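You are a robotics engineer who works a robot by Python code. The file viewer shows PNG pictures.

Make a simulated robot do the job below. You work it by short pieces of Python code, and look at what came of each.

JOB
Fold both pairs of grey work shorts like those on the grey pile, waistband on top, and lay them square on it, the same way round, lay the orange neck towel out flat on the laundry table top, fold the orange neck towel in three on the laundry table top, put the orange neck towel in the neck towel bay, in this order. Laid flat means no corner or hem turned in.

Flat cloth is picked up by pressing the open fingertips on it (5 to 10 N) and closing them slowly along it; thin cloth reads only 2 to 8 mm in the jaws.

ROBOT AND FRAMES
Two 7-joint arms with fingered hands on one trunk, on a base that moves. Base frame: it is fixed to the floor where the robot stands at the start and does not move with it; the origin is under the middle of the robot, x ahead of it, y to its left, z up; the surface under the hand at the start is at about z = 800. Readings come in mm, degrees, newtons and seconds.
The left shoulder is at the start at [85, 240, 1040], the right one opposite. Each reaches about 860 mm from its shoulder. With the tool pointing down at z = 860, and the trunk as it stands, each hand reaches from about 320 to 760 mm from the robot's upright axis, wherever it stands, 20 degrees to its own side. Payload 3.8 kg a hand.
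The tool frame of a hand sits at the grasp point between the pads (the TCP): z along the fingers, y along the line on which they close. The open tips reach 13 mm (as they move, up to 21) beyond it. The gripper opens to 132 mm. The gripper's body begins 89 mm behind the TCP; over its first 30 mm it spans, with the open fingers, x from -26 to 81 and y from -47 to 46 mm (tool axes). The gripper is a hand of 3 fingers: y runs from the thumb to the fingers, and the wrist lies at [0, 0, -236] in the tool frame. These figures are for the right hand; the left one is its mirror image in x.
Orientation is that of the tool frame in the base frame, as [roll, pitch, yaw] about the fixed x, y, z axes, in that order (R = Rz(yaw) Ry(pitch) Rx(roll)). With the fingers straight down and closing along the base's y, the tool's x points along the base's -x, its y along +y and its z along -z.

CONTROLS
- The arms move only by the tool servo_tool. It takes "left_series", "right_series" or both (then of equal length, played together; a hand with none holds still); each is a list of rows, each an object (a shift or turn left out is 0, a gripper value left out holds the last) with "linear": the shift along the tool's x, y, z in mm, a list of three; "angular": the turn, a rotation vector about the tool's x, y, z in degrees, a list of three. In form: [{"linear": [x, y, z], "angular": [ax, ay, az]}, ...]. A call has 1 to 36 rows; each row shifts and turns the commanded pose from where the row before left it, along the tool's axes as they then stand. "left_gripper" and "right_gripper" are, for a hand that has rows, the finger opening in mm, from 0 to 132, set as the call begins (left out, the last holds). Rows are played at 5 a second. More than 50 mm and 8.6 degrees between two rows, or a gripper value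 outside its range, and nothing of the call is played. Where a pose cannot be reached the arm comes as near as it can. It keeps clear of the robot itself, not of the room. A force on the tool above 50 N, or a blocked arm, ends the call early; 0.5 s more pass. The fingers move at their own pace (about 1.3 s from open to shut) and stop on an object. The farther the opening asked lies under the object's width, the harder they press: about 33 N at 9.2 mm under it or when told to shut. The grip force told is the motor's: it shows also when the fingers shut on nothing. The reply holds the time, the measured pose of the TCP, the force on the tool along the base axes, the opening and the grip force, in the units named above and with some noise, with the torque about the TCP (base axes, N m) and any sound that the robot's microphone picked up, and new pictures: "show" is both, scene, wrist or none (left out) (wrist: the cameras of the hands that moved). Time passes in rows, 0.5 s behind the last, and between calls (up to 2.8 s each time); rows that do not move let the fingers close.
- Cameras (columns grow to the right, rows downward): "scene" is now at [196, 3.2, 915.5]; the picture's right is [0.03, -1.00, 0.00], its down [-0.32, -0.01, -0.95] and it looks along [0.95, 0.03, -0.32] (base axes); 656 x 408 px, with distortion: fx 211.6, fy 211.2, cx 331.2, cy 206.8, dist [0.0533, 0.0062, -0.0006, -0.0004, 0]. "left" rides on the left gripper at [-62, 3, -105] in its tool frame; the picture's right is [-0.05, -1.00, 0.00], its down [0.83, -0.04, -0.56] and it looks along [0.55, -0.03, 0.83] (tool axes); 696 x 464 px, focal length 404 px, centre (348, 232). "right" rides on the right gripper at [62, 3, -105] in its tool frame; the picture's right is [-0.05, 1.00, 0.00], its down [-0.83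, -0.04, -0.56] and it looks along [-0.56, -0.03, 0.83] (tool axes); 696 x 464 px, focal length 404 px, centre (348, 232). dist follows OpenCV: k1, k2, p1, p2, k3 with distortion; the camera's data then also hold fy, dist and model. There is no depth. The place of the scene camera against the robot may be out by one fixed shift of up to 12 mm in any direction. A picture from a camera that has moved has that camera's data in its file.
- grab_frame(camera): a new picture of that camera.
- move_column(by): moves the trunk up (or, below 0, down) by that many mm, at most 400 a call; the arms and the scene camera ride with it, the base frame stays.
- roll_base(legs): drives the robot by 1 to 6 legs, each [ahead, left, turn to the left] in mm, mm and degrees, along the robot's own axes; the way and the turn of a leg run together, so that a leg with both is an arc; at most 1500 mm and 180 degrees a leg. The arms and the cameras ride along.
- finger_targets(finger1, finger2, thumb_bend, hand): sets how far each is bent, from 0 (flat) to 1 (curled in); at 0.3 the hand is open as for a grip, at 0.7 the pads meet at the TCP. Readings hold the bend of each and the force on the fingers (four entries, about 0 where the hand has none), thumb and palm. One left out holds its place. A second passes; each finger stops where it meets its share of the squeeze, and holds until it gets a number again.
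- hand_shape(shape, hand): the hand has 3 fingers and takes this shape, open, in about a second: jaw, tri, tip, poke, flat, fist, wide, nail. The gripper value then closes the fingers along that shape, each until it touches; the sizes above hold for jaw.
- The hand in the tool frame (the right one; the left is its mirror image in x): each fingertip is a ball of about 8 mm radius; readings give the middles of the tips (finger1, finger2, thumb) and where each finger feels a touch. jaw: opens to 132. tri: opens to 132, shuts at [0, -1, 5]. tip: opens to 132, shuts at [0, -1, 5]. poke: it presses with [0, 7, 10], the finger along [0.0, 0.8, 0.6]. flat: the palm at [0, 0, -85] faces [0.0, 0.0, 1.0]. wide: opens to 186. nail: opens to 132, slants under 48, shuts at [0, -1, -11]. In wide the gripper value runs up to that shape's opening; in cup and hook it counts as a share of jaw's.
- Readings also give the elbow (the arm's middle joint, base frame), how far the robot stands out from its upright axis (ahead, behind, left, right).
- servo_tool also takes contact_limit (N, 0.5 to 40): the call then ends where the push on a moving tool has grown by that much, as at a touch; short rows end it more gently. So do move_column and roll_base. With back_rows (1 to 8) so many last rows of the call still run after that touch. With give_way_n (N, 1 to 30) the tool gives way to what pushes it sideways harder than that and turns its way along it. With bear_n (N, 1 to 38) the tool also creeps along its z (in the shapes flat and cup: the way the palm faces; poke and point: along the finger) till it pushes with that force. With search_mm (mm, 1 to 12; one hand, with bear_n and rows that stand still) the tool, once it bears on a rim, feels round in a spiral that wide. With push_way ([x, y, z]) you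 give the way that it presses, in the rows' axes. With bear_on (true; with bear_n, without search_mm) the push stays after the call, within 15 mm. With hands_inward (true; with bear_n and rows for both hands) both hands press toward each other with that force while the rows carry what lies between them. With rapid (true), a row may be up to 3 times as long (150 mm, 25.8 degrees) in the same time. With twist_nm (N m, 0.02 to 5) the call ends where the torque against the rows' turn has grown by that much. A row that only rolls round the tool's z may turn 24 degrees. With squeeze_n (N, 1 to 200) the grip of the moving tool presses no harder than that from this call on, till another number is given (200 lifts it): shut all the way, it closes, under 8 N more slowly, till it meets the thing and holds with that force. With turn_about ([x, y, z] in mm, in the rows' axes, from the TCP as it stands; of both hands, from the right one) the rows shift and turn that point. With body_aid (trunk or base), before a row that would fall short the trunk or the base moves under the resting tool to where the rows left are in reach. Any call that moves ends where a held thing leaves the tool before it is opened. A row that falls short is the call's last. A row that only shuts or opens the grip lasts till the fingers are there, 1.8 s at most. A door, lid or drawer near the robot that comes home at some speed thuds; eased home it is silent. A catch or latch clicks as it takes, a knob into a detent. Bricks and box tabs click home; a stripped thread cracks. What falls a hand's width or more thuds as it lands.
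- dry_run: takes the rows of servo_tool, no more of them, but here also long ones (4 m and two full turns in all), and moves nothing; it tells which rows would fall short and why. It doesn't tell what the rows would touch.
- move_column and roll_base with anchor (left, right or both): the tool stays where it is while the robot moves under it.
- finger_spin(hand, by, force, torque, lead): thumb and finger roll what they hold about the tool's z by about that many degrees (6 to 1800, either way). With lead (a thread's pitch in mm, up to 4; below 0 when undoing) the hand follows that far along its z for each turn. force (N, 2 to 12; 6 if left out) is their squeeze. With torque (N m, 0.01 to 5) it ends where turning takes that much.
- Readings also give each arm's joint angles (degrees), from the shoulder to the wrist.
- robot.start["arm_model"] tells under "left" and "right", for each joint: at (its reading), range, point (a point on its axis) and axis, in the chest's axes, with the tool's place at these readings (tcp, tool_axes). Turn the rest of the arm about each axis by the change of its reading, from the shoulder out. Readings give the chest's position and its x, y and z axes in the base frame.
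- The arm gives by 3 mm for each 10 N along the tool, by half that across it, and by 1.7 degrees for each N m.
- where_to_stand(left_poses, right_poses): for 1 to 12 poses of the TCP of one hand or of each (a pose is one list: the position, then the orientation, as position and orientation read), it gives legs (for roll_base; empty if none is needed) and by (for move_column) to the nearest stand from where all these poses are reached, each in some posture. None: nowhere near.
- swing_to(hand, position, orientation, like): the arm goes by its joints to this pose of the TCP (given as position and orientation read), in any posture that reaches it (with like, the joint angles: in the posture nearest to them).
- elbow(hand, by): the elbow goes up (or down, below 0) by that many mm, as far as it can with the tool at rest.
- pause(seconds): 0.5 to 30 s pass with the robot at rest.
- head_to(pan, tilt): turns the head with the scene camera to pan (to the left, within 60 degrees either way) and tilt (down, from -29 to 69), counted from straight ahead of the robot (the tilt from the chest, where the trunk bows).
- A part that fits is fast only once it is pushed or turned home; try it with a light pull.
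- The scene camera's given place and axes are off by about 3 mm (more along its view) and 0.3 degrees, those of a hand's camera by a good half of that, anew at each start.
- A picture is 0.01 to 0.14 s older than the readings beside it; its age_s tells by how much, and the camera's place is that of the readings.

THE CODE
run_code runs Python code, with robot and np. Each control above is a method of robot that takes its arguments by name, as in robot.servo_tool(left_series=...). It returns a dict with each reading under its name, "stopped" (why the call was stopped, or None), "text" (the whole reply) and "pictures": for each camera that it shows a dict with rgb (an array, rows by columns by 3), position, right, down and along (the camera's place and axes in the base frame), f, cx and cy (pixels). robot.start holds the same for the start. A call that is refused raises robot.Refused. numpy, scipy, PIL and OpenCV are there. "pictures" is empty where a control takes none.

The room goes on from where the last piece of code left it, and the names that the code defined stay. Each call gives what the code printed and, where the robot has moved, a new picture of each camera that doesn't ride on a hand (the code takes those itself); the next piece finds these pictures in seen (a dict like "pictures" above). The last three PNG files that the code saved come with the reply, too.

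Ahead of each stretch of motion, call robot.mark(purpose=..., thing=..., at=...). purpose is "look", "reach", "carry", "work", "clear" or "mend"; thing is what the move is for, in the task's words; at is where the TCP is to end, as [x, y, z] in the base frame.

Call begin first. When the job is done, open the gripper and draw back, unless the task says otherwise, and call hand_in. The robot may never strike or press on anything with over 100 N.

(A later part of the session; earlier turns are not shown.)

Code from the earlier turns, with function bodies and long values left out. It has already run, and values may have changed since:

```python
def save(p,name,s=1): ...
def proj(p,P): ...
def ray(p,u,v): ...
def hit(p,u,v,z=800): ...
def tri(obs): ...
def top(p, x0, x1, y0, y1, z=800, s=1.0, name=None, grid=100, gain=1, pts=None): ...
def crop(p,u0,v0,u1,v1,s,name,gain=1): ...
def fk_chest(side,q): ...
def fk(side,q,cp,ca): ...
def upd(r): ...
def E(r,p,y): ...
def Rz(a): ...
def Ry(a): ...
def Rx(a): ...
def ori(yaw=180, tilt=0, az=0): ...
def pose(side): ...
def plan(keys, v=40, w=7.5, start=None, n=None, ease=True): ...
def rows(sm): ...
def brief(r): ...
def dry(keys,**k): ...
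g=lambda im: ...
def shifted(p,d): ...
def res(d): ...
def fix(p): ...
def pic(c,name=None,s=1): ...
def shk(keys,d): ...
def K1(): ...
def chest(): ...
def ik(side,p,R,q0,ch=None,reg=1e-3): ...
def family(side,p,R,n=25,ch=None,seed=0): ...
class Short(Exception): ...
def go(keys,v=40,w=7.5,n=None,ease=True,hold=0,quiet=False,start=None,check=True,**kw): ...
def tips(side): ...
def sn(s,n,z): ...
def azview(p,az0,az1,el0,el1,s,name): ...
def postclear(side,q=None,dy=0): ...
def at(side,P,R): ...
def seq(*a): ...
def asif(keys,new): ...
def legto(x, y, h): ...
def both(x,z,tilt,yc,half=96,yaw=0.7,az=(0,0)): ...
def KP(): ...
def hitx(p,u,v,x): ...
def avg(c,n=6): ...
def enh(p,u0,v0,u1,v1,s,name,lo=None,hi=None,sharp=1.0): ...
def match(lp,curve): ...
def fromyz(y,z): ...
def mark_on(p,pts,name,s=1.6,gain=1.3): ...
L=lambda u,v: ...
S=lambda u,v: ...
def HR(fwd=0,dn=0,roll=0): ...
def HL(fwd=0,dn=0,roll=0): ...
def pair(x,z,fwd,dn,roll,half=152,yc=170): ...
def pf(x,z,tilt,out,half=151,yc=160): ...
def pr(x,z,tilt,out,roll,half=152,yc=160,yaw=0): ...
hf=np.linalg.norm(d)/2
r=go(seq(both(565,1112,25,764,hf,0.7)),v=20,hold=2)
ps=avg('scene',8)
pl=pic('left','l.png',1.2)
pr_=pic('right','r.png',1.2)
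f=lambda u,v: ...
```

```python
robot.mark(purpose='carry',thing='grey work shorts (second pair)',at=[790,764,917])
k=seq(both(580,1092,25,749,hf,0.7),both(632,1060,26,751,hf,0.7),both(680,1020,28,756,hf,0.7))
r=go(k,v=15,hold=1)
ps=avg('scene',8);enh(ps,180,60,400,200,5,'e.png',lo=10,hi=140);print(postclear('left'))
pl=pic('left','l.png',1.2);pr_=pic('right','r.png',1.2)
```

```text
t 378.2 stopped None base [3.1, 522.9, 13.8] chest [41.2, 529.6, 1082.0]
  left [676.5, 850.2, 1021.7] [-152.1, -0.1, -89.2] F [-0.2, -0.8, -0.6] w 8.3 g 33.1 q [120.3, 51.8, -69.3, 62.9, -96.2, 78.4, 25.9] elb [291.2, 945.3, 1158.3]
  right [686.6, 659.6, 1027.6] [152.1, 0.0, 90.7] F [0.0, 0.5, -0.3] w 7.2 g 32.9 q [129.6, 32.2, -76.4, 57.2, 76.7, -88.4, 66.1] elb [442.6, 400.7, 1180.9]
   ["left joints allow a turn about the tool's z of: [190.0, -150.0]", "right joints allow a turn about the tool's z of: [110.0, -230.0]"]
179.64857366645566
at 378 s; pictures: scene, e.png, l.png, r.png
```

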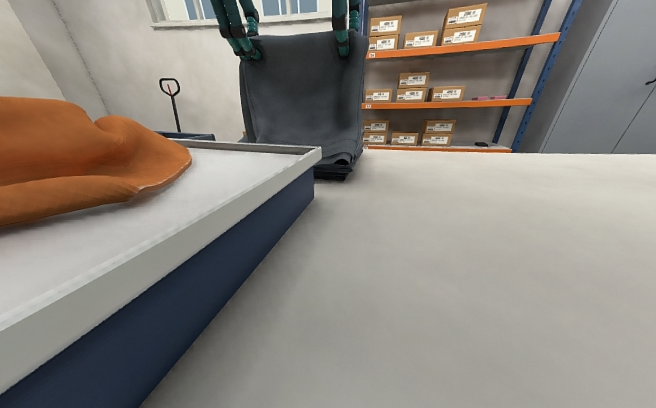

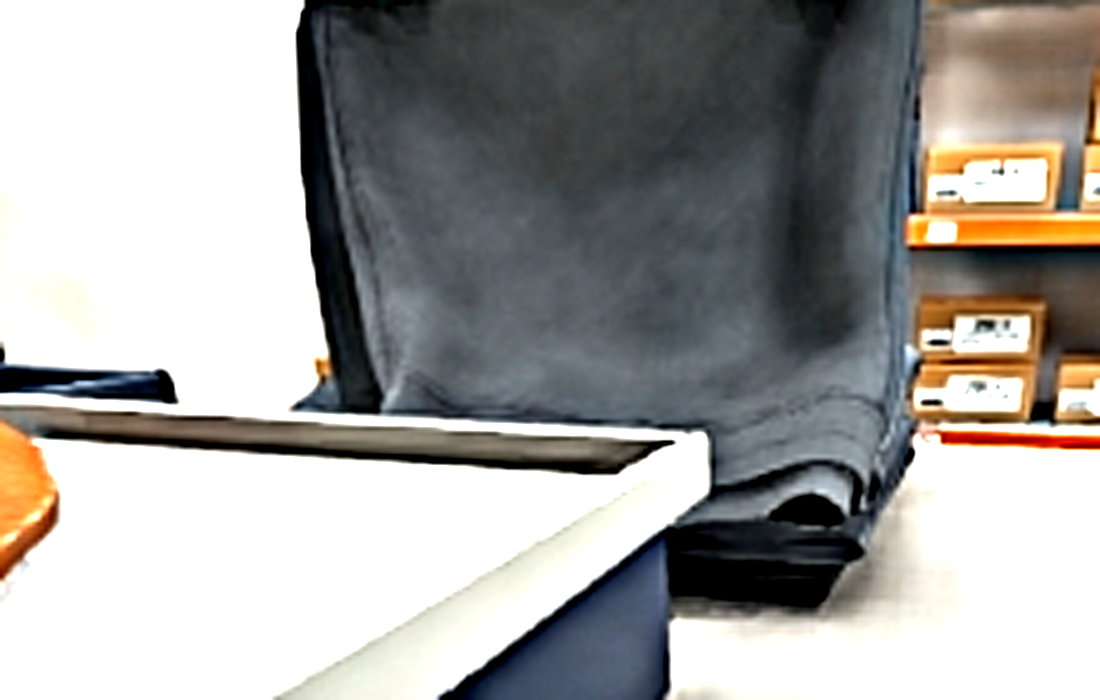

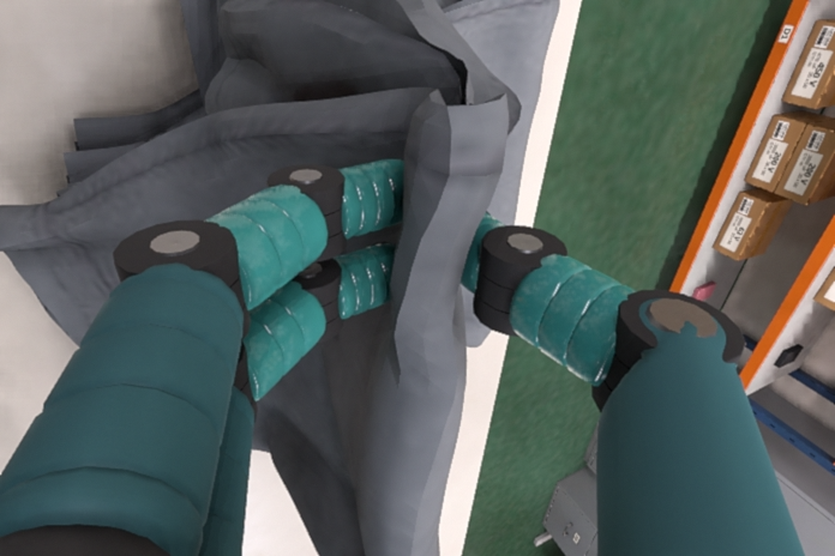

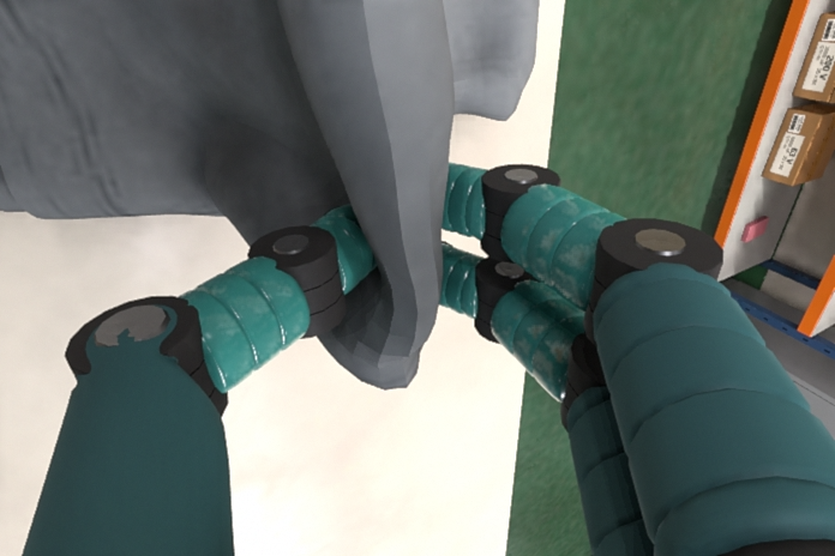

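```python
print('R outer band corner',hit(pr_,25/1.2,212/1.2,865).round(),'seam',hit(pr_,105/1.2,215/1.2,868).round(),tri([(pr_,25/1.2,212/1.2),(ps,*f(872,485))]))
print('L band',hit(pl,0,225/1.2,865).round(),hit(pl,8/1.2,252/1.2,860).round(),hit(pl,75/1.2,340/1.2,850).round(),'model',hit(pl,75/1.2,120/1.2,825).round(),'pair1',hit(pl,65/1.2,153/1.2,840).round())
top(pl,480,920,600,960,855,2,'tl.png',grid=50);top(pr_,480,920,560,800,860,2,'tr.png',grid=50);
```

```text
R outer band corner [575. 634. 865.] seam [603. 626. 868.] (array([570.79624946, 625.39056155, 848.83271484]), [array([3.8, 5.4]), array([-1.9,  0.5])])
L band [557. 803. 865.] [554. 788. 860.] [562. 724. 850.] model [591. 835. 825.] pair1 [585. 824. 840.]
at 378 s; pictures: tl.png, tr.png
```

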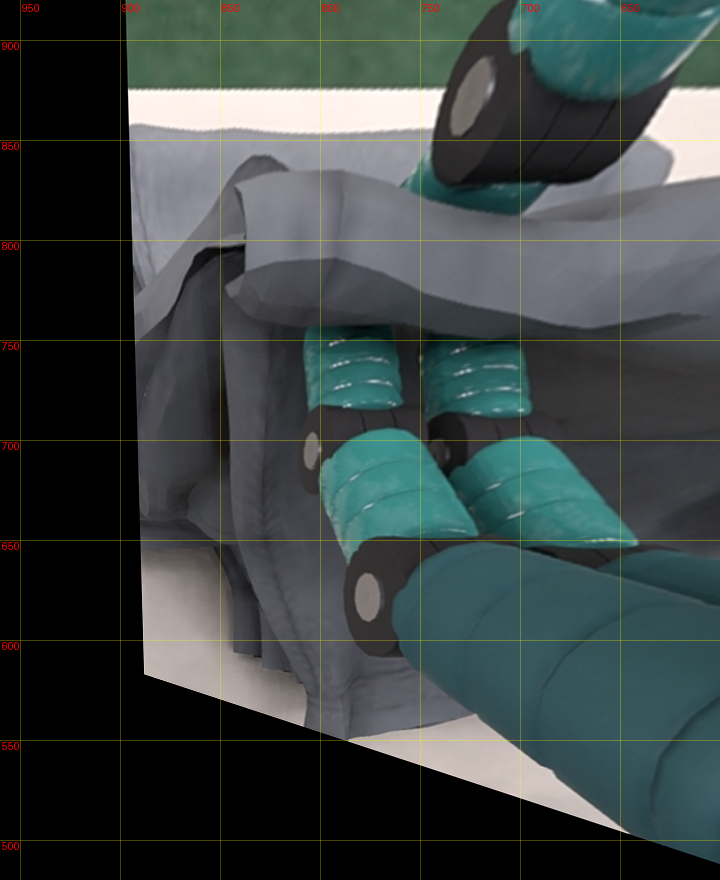

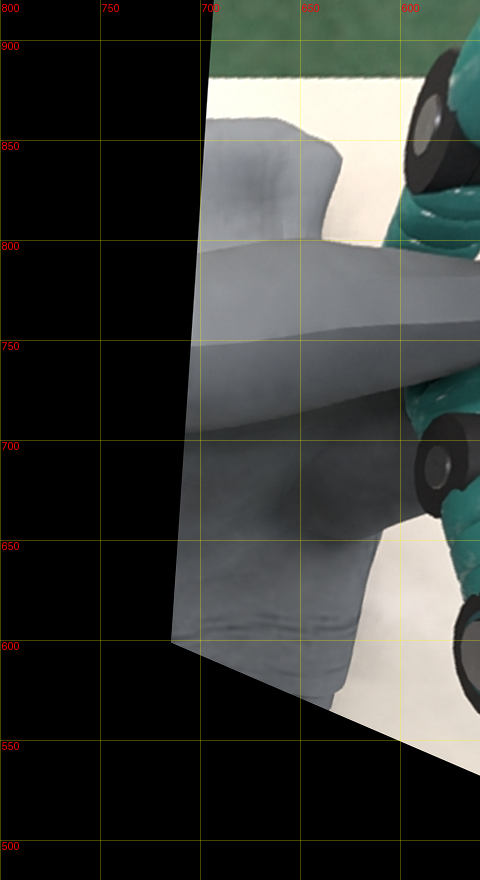

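```python
k=seq(both(722,982,31,760,hf,0,az=(1,6)),both(766,948,36,764,hf,-1,az=(4,14)),both(797,922,40,766,hf,-1.5,az=(7,17)))
r=go(k,v=14,hold=1)
ps=avg('scene',8);enh(ps,180,60,400,200,5,'e.png',lo=10,hi=140)
pl=pic('left','l.png',1.2);pr_=pic('right','r.png',1.2)
```

```text
t 381.7 stopped None base [3.1, 522.9, 13.8] chest [41.2, 529.6, 1082.0]
  left [793.1, 861.5, 922.8] [-140.2, 4.4, -89.5] F [-0.5, -0.8, -0.1] w 8.3 g 32.9 q [114.6, 28.6, -70.2, 22.4, -101.7, 52.9, 5.7] elb [346.4, 842.6, 1094.9]
  right [798.8, 671.9, 928.0] [141.2, -10.7, 92.3] F [-0.9, 0.9, -0.6] w 7.5 g 32.7 q [116.9, 27.0, -75.8, 40.8, 65.5, -60.4, 61.4] elb [450.7, 408.2, 1103.2]
   ["left joints allow a turn about the tool's z of: [170.0, -180.0]", "right joints allow a turn about the tool's z of: [110.0, -230.0]"]
at 382 s; pictures: scene, e.png, l.png, r.png
```

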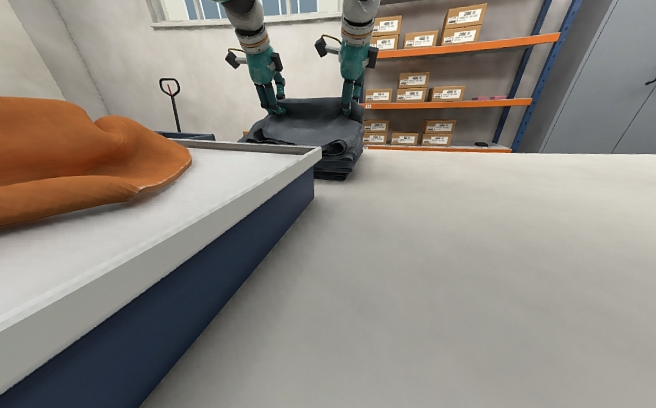

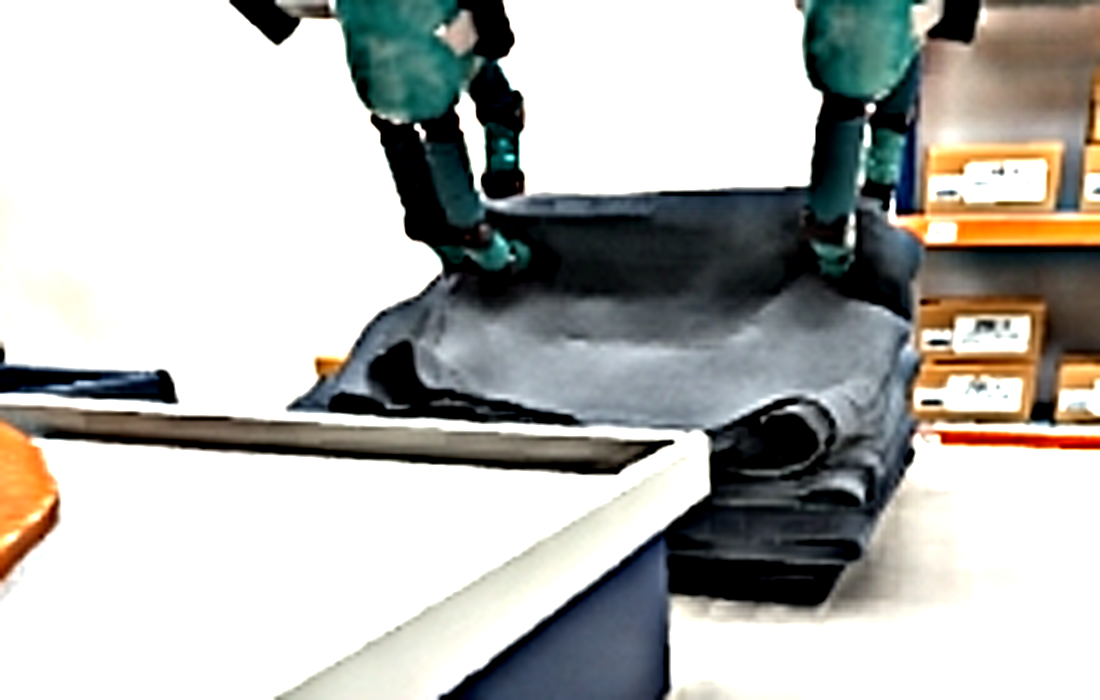

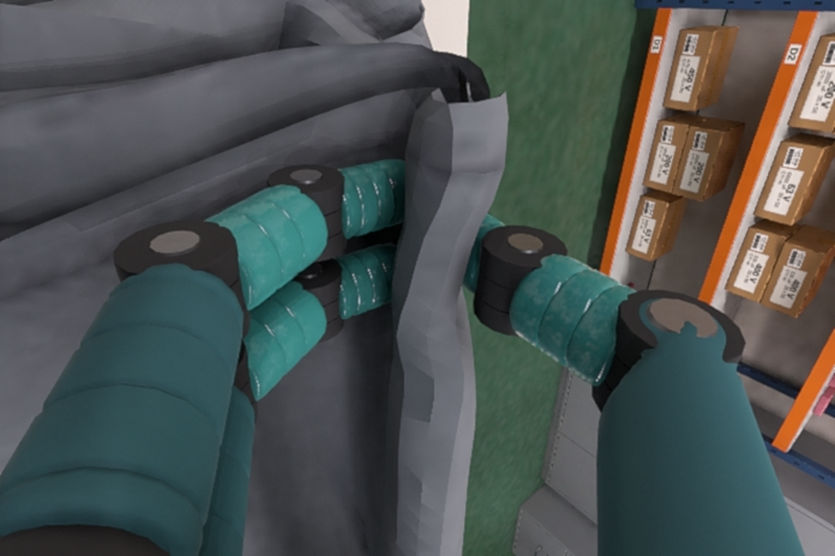

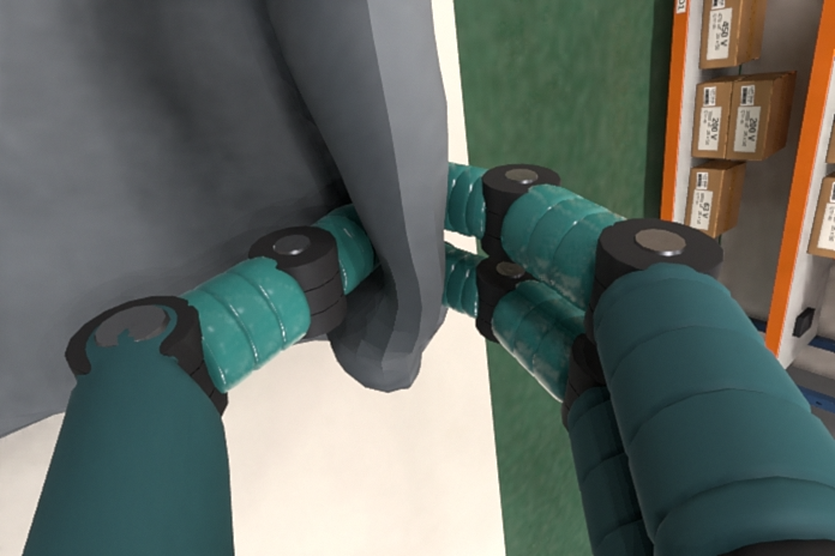

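```python
robot.mark(purpose='clear',thing='grey work shorts (second pair)',at=[805,766,1000])
k=seq(both(806,930,45,766,hf,-1,az=(7,17)),both(820,943,50,766,hf,-1,az=(7,17)),both(808,997,48,766,hf,0,az=(7,17)))
r=go(k,v=10,hold=1,left_gripper=70,right_gripper=70)
ps=avg('scene',8);enh(ps,180,60,400,200,5,'e.png',lo=10,hi=140)
pl=pic('left','l.png',1.2);pr_=pic('right','r.png',1.2)
```

```text
t 384.5 stopped None base [3.2, 522.9, 13.8] chest [41.4, 529.5, 1081.6]
  left [806.4, 861.0, 996.0] [-132.3, 5.5, -88.3] F [-0.1, 0.5, 0.2] w 70.4 g 0.0 q [118.1, 34.6, -72.2, 33.2, -106.3, 50.9, 14.9] elb [335.5, 864.9, 1120.8]
  right [812.8, 668.0, 1005.1] [133.1, -12.8, 95.5] F [-0.1, 0.0, 0.3] w 70.9 g 0.1 q [121.4, 32.6, -76.8, 47.7, 63.3, -58.6, 64.1] elb [456.4, 386.8, 1134.2]
   ["left joints allow a turn about the tool's z of: [180.0, -160.0]", "right joints allow a turn about the tool's z of: [110.0, -240.0]"]
at 385 s; pictures: scene, e.png, l.png, r.png
```

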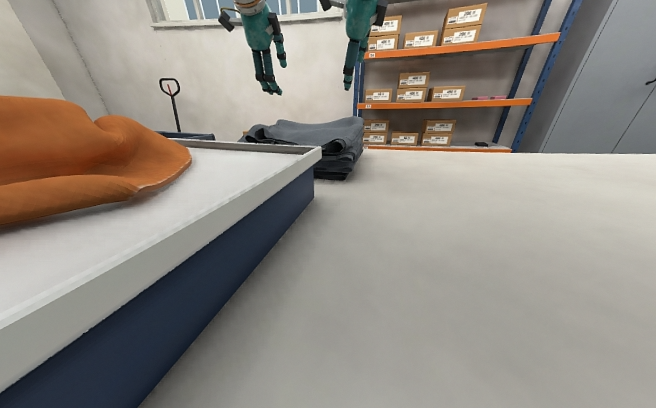

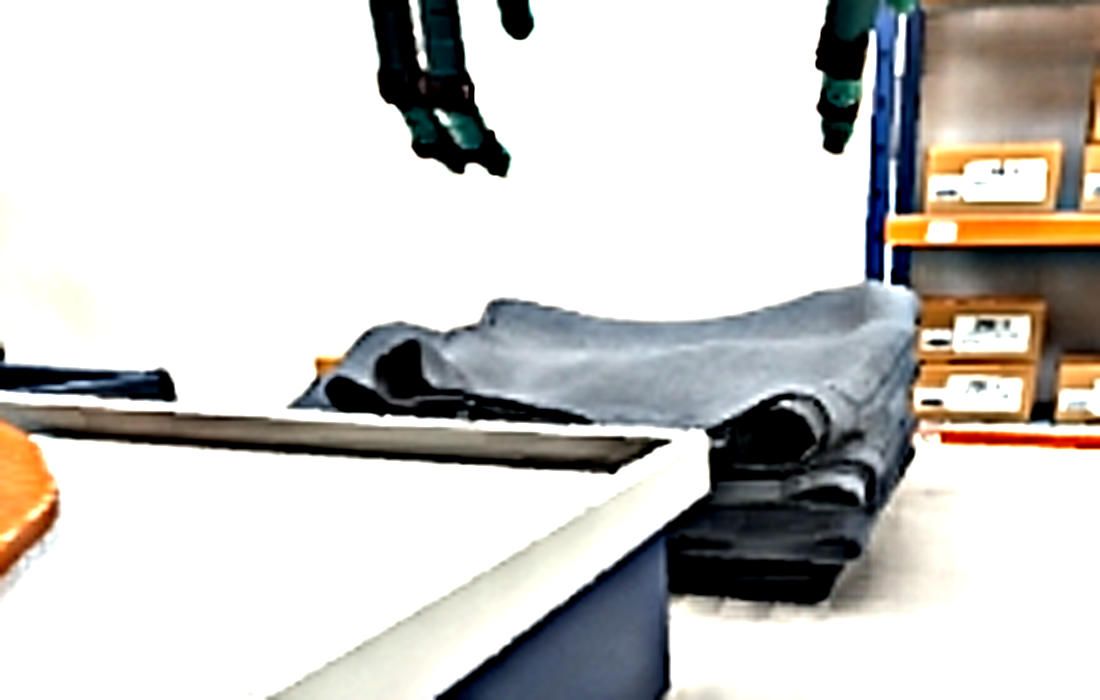

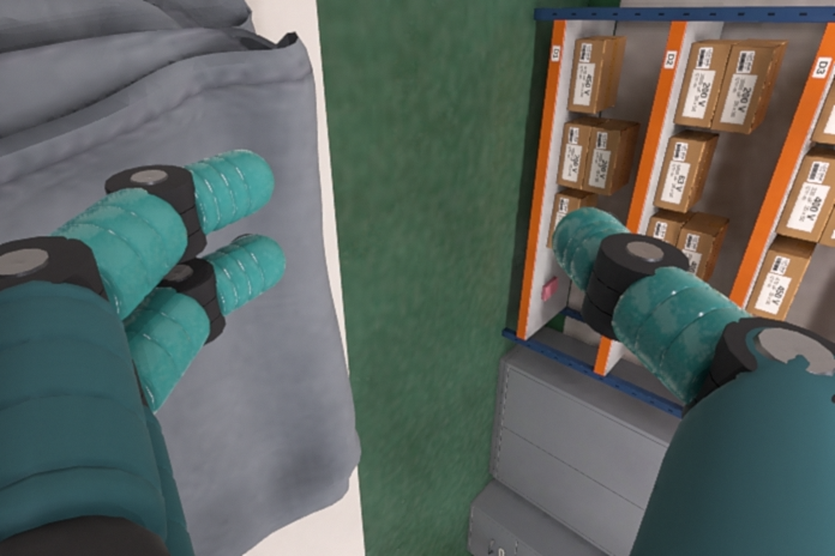

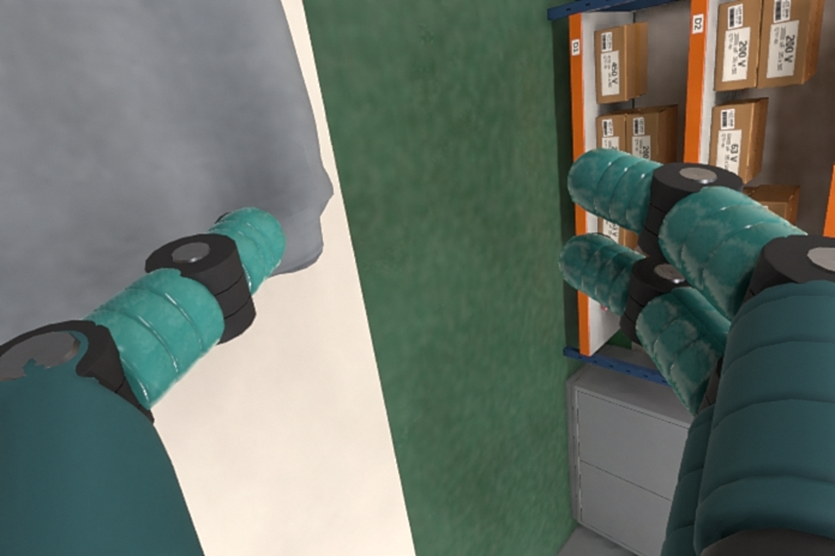

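```python
robot.mark(purpose='clear',thing='grey work shorts (second pair)',at=[665,770,1140])
k={'left':[([740,820,1080],ori(230,48,5)),([665,770,1140],ori(190,48,5))],'right':[([720,590,1070],ori(70,42,17)),([600,480,1100],ori(45,30,15))]}
r=go(k,v=35,hold=1,left_gripper=132)
pl=avg('left',4);save(pl,'l.png',1.5);top(pl,480,950,560,1000,880,2,'tl.png',grid=50);print(postclear('left'))
```

```text
t 387.6 stopped None base [3.2, 522.9, 13.8] chest [41.2, 529.6, 1082.5]
  left [667.4, 769.4, 1140.7] [-174.5, 47.7, -167.3] F [0.2, -0.4, -0.3] w 130.3 g 0.1 q [134.8, 55.2, -78.8, 82.3, -104.9, 70.8, -32.2] elb [269.7, 940.5, 1227.5]
  right [600.3, 482.2, 1100.5] [163.7, -25.5, 48.7] F [0.1, -0.5, 0.5] w 70.9 g 0.0 q [127.0, 71.9, -64.9, 104.4, 87.5, -93.7, 120.6] elb [411.6, 182.6, 1208.0]
   ["left joints allow a turn about the tool's z of: [140.0, -210.0]", "right joints allow a turn about the tool's z of: [50.0, -290.0]"]
173.21496373235922
at 388 s; pictures: scene, l.png, tl.png
```

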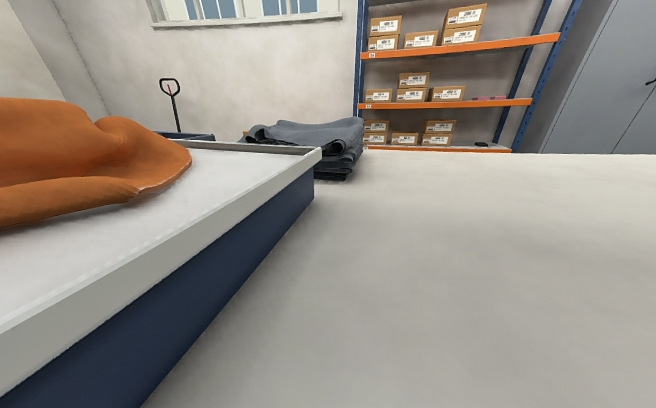

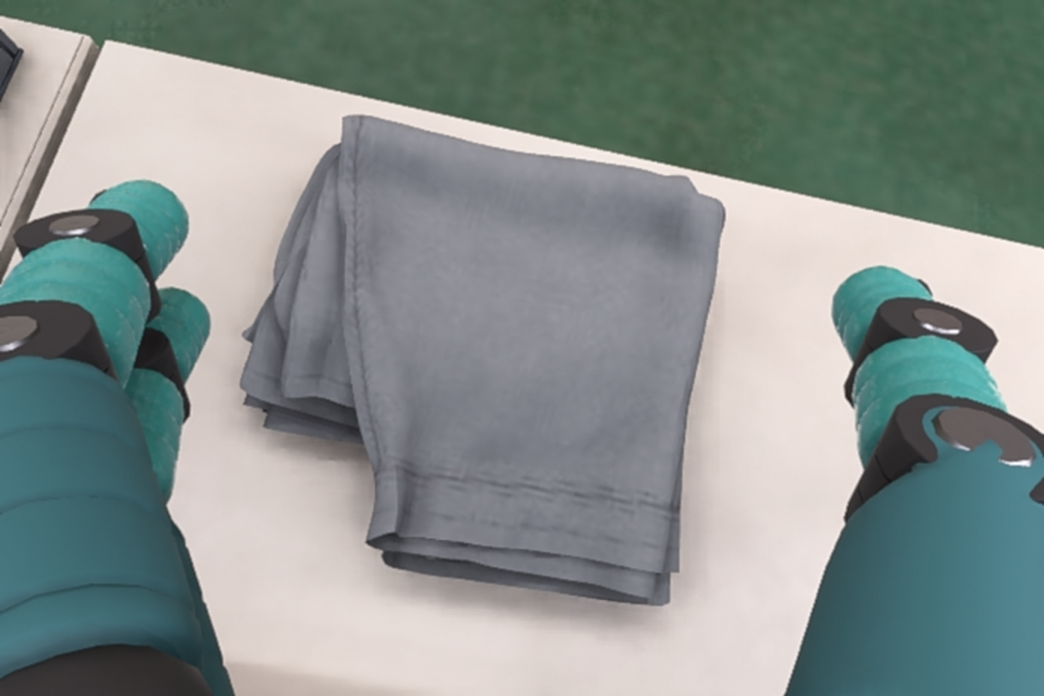

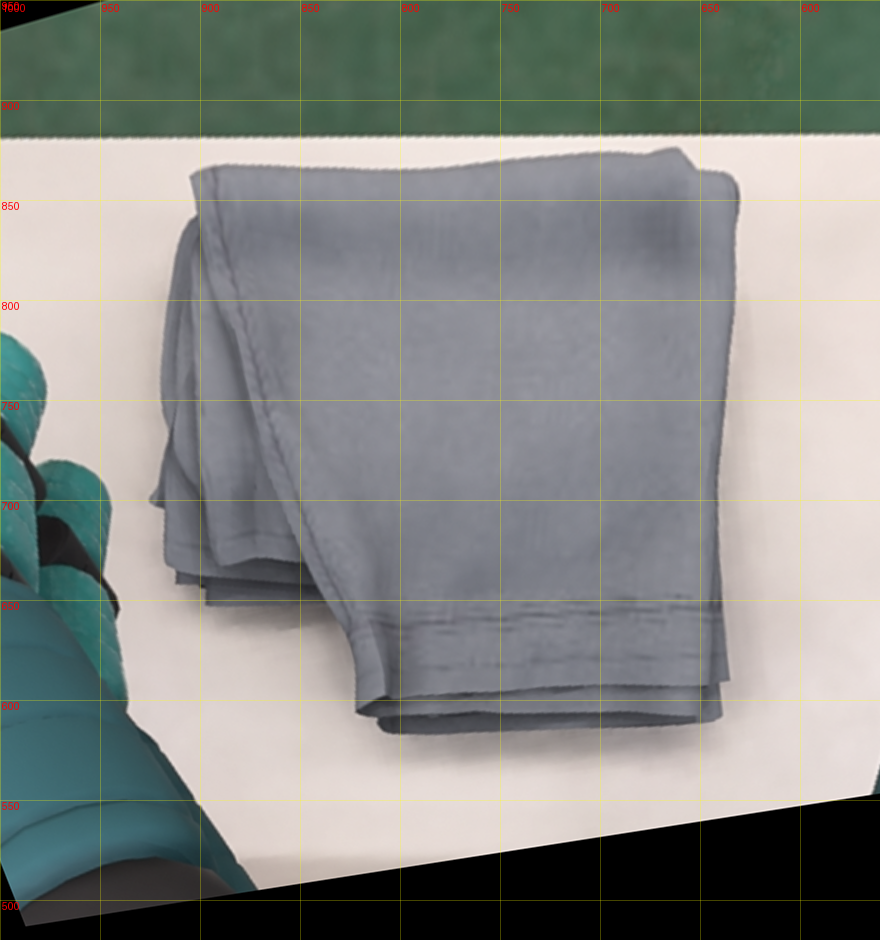

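```python
robot.mark(purpose='look',thing='orange neck towel',at=[667,770,1240])
r=upd(robot.move_column(by=100));brief(r)
r=upd(robot.head_to(pan=45,tilt=35))
ps=avg('scene',6);save(ps,'s.png',2);print(ps['position'],ps['along'])
top(ps,100,560,620,1130,880,2,'t.png',grid=50);
```

```text
t 389.4 stopped None base [3.2, 522.9, 13.8] chest [-12.5, 517.1, 1182.9]
  left [669.1, 769.7, 1234.5] [-174.4, 47.4, -167.5] F [-0.2, -0.3, 0.2] w 130.3 g 0.0 q [110.3, 41.7, -70.5, 64.2, -107.3, 68.2, -43.3] elb [242.7, 894.4, 1309.0]
  right [601.8, 482.1, 1198.3] [164.3, -25.1, 48.7] F [-0.4, 0.1, -0.6] w 70.9 g 0.1 q [93.2, 53.5, -43.4, 90.3, 72.2, -102.7, 109.8] elb [393.0, 212.8, 1254.8]
[ 159.53927616  633.15132443 1044.18433166] [ 0.421   0.7018 -0.5746]
at 391 s; pictures: scene, s.png, t.png
```

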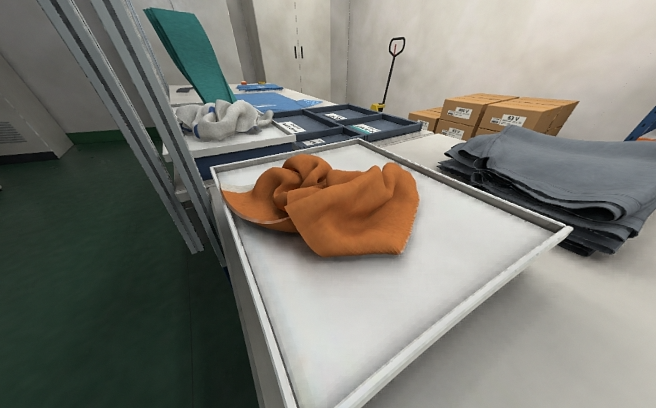

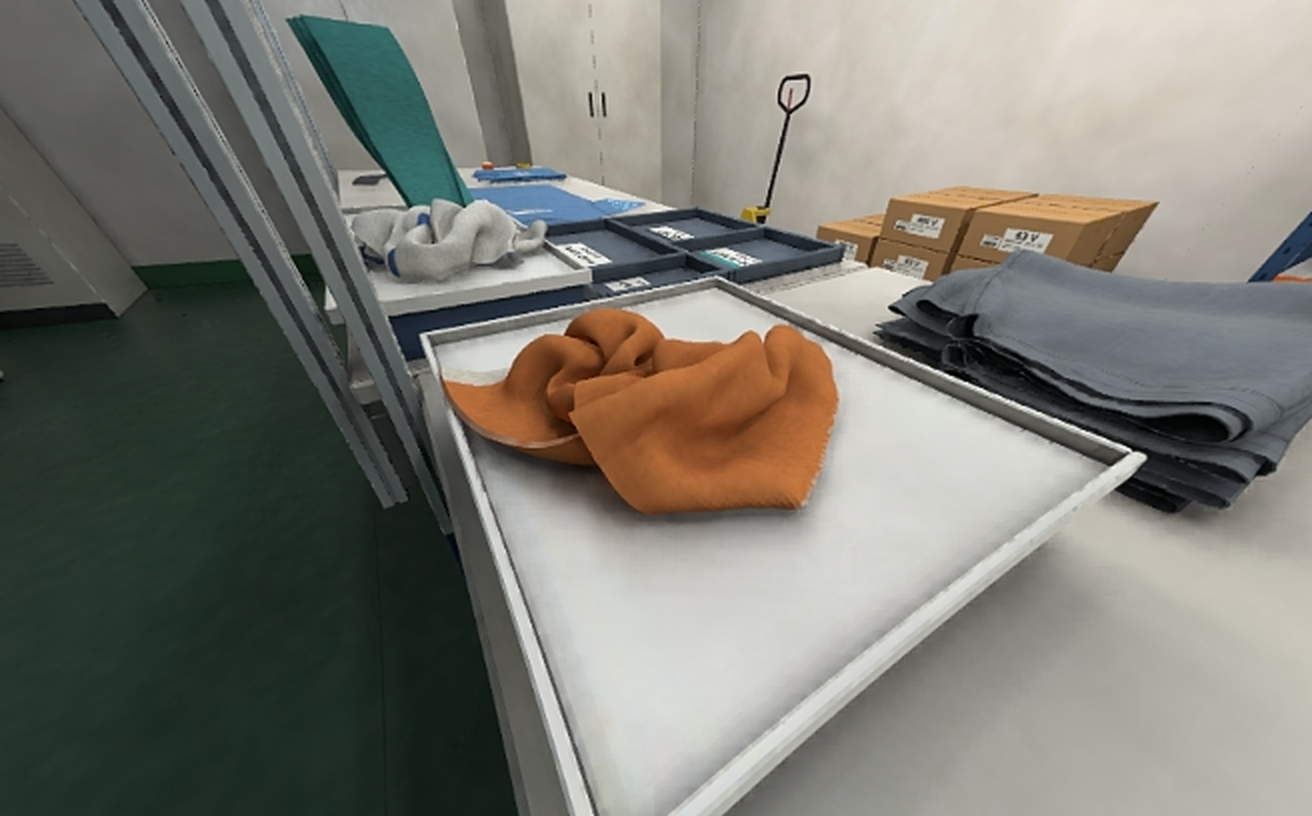

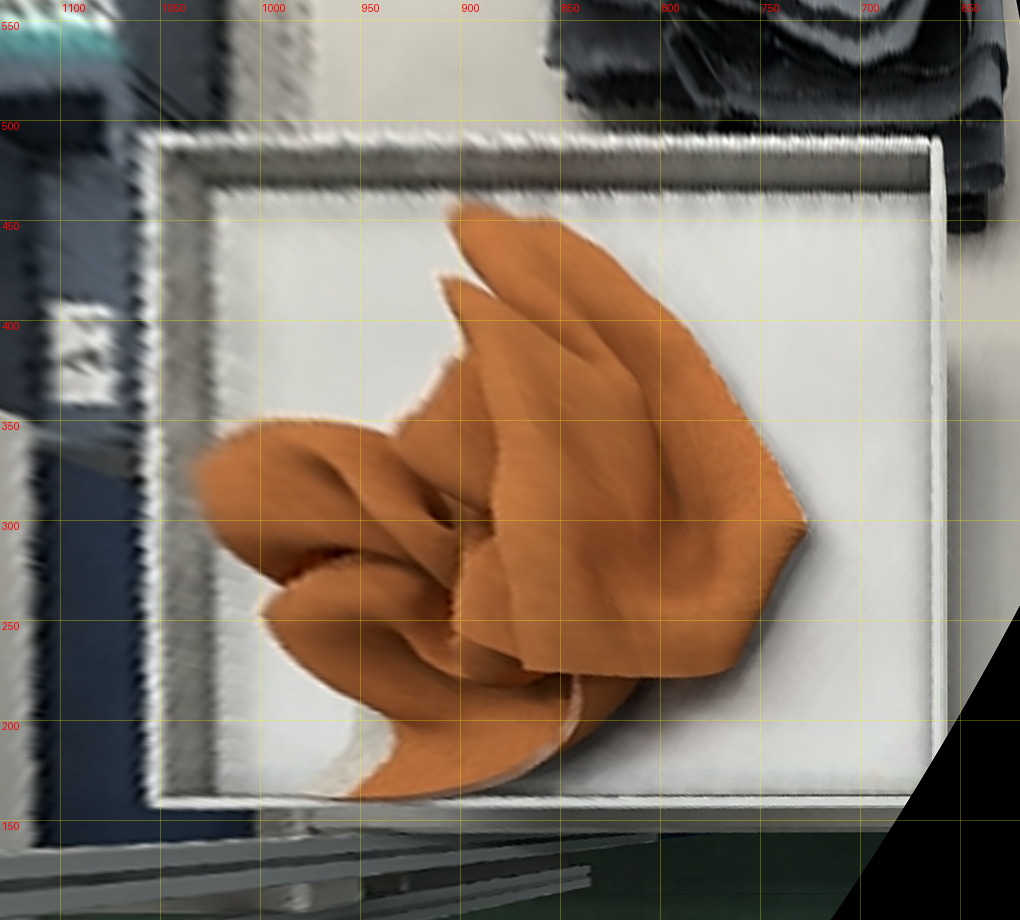

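```python
ps0=ps
robot.mark(purpose='reach',thing='orange neck towel',at=[300,780,1100])
r=upd(robot.roll_base(legs=[[-208,112,11.2]]));brief(r);print(postclear('left'))
k={'left':[([290,850,1090],ori(215,25,25))],'right':[([340,670,1090],ori(60,15,60))]}
d=dry(k)
r=upd(robot.head_to(pan=0,tilt=25))
ps=avg('scene',6);save(ps,'s.png',2)
pl=pic('left','l.png',1.2);pr_=pic('right','r.png',1.2)
```

```text
t 393.2 stopped None base [-228.5, 552.2, 25.2] chest [-244.1, 548.6, 1183.1]
  left [376.0, 926.8, 1239.3] [-174.3, 47.8, -156.5] F [0.2, 0.2, 0.9] w 130.3 g 0.2 q [110.5, 41.8, -70.5, 64.2, -107.3, 68.3, -43.4] elb [-65.5, 967.8, 1311.2]
  right [367.5, 631.4, 1199.2] [164.1, -25.4, 59.6] F [0.0, 0.4, -0.3] w 70.9 g 0.0 q [93.4, 53.7, -43.3, 90.5, 72.3, -102.7, 109.9] elb [212.9, 328.2, 1250.8]
126.0280844120271
7 rows; every row is in reach
left fingertips at the last pose, as now bent (base frame): [[260.0, 918.0, 1086.0], [241.0, 906.0, 1076.0], [333.0, 789.0, 1092.0]]
right fingertips at the last pose, as now bent (base frame): [[382.0, 659.0, 1090.0], [372.0, 639.0, 1082.0], [300.0, 693.0, 1087.0]]
at 395 s; pictures: scene, s.png, l.png, r.png
```

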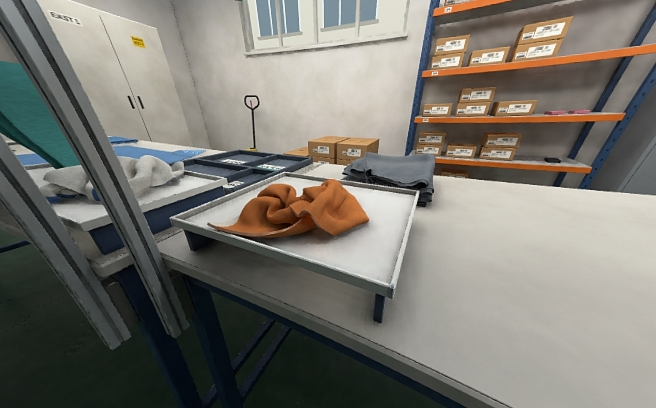

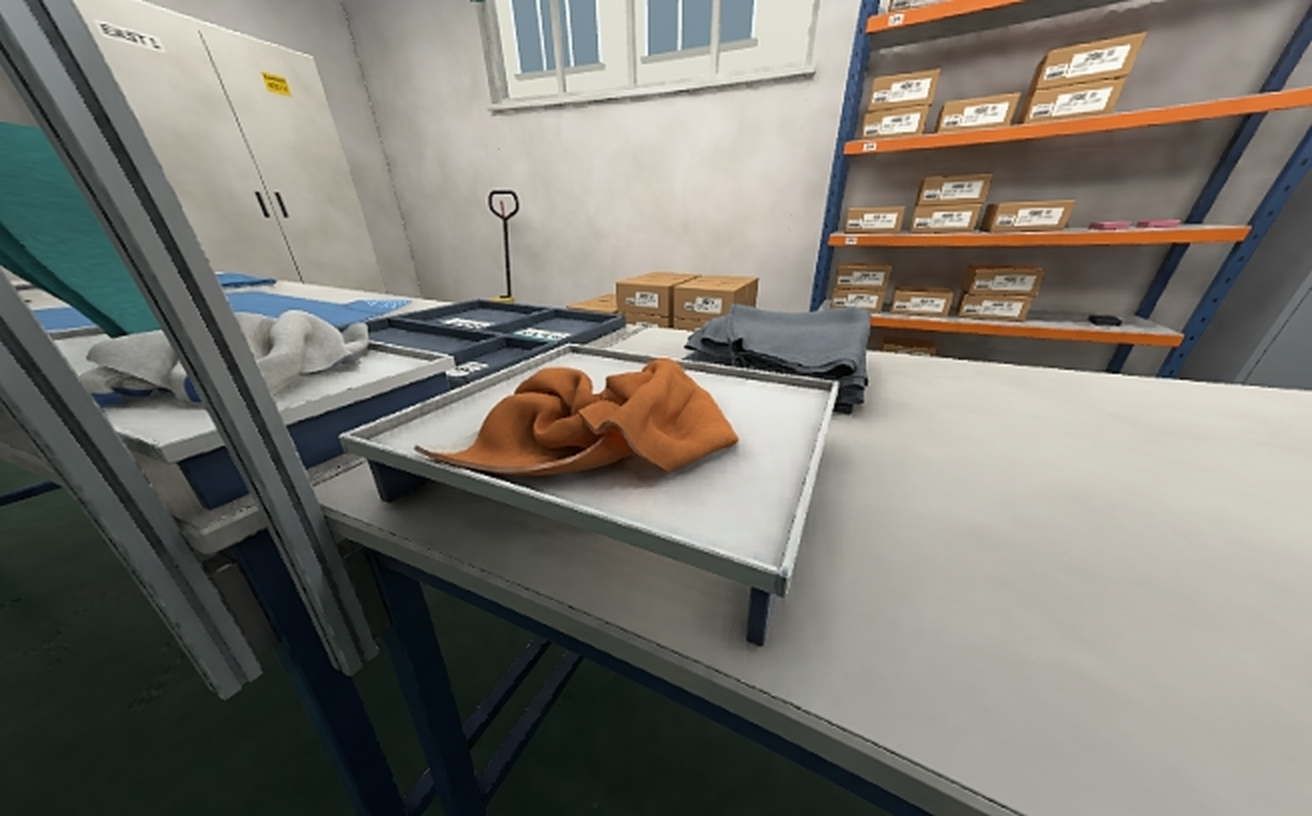

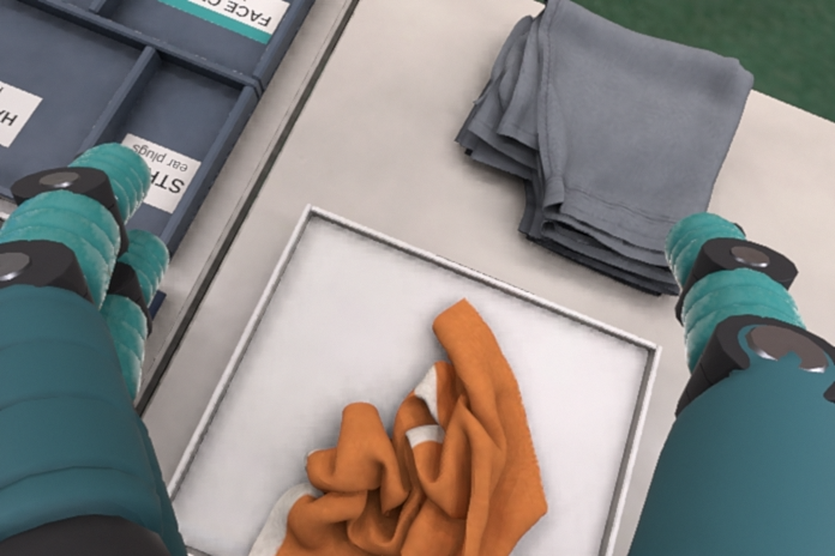

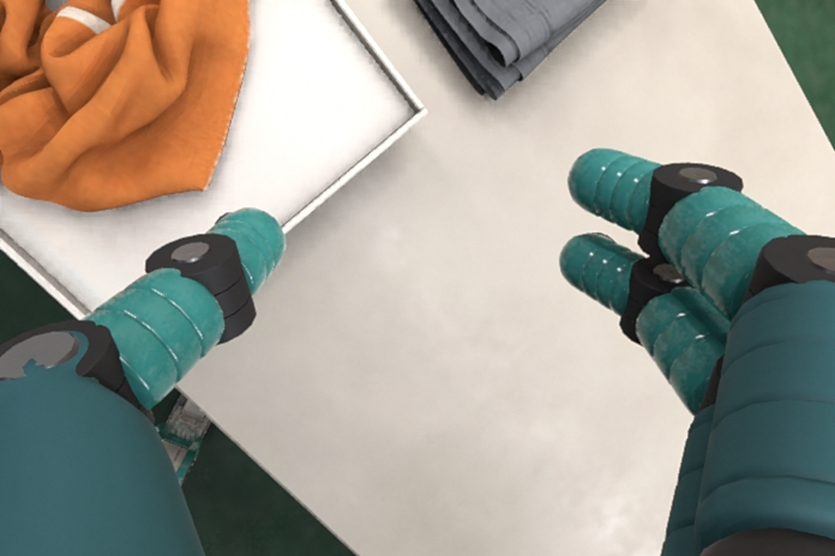

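```python
pl0=pl;pr0=pr_;ps1=ps
k={'left':[([300,860,1085],ori(205,28,25))],'right':[([360,650,1090],ori(50,25,70))]}
r=go(k,v=35,hold=1);print(postclear('left'))
pl=avg('left',4);save(pl,'l.png',1.8);pr_=avg('right',4);save(pr_,'r.png',1.5)
top(pl,130,520,650,1090,885,2.5,'t.png',grid=50);
```

```text
t 396.7 stopped None base [-228.7, 552.2, 25.2] chest [-244.5, 548.7, 1182.7]
  left [301.4, 859.9, 1085.7] [180.0, 28.0, -154.9] F [-0.2, 0.2, -0.4] w 130.3 g 0.1 q [103.8, 39.2, -75.1, 79.5, -103.4, 80.5, -26.1] elb [-54.5, 971.7, 1272.1]
  right [361.8, 648.6, 1088.2] [-171.1, -23.2, 48.3] F [-0.2, 0.1, 0.2] w 70.9 g 0.0 q [77.3, 51.4, -37.1, 86.4, 80.7, -92.1, 111.1] elb [214.9, 312.2, 1171.8]
   ["left joints allow a turn about the tool's z of: [140.0, -230.0]", "right joints allow a turn about the tool's z of: [60.0, -280.0]"]
141.8364251056051
at 397 s; pictures: scene, l.png, r.png, t.png
```

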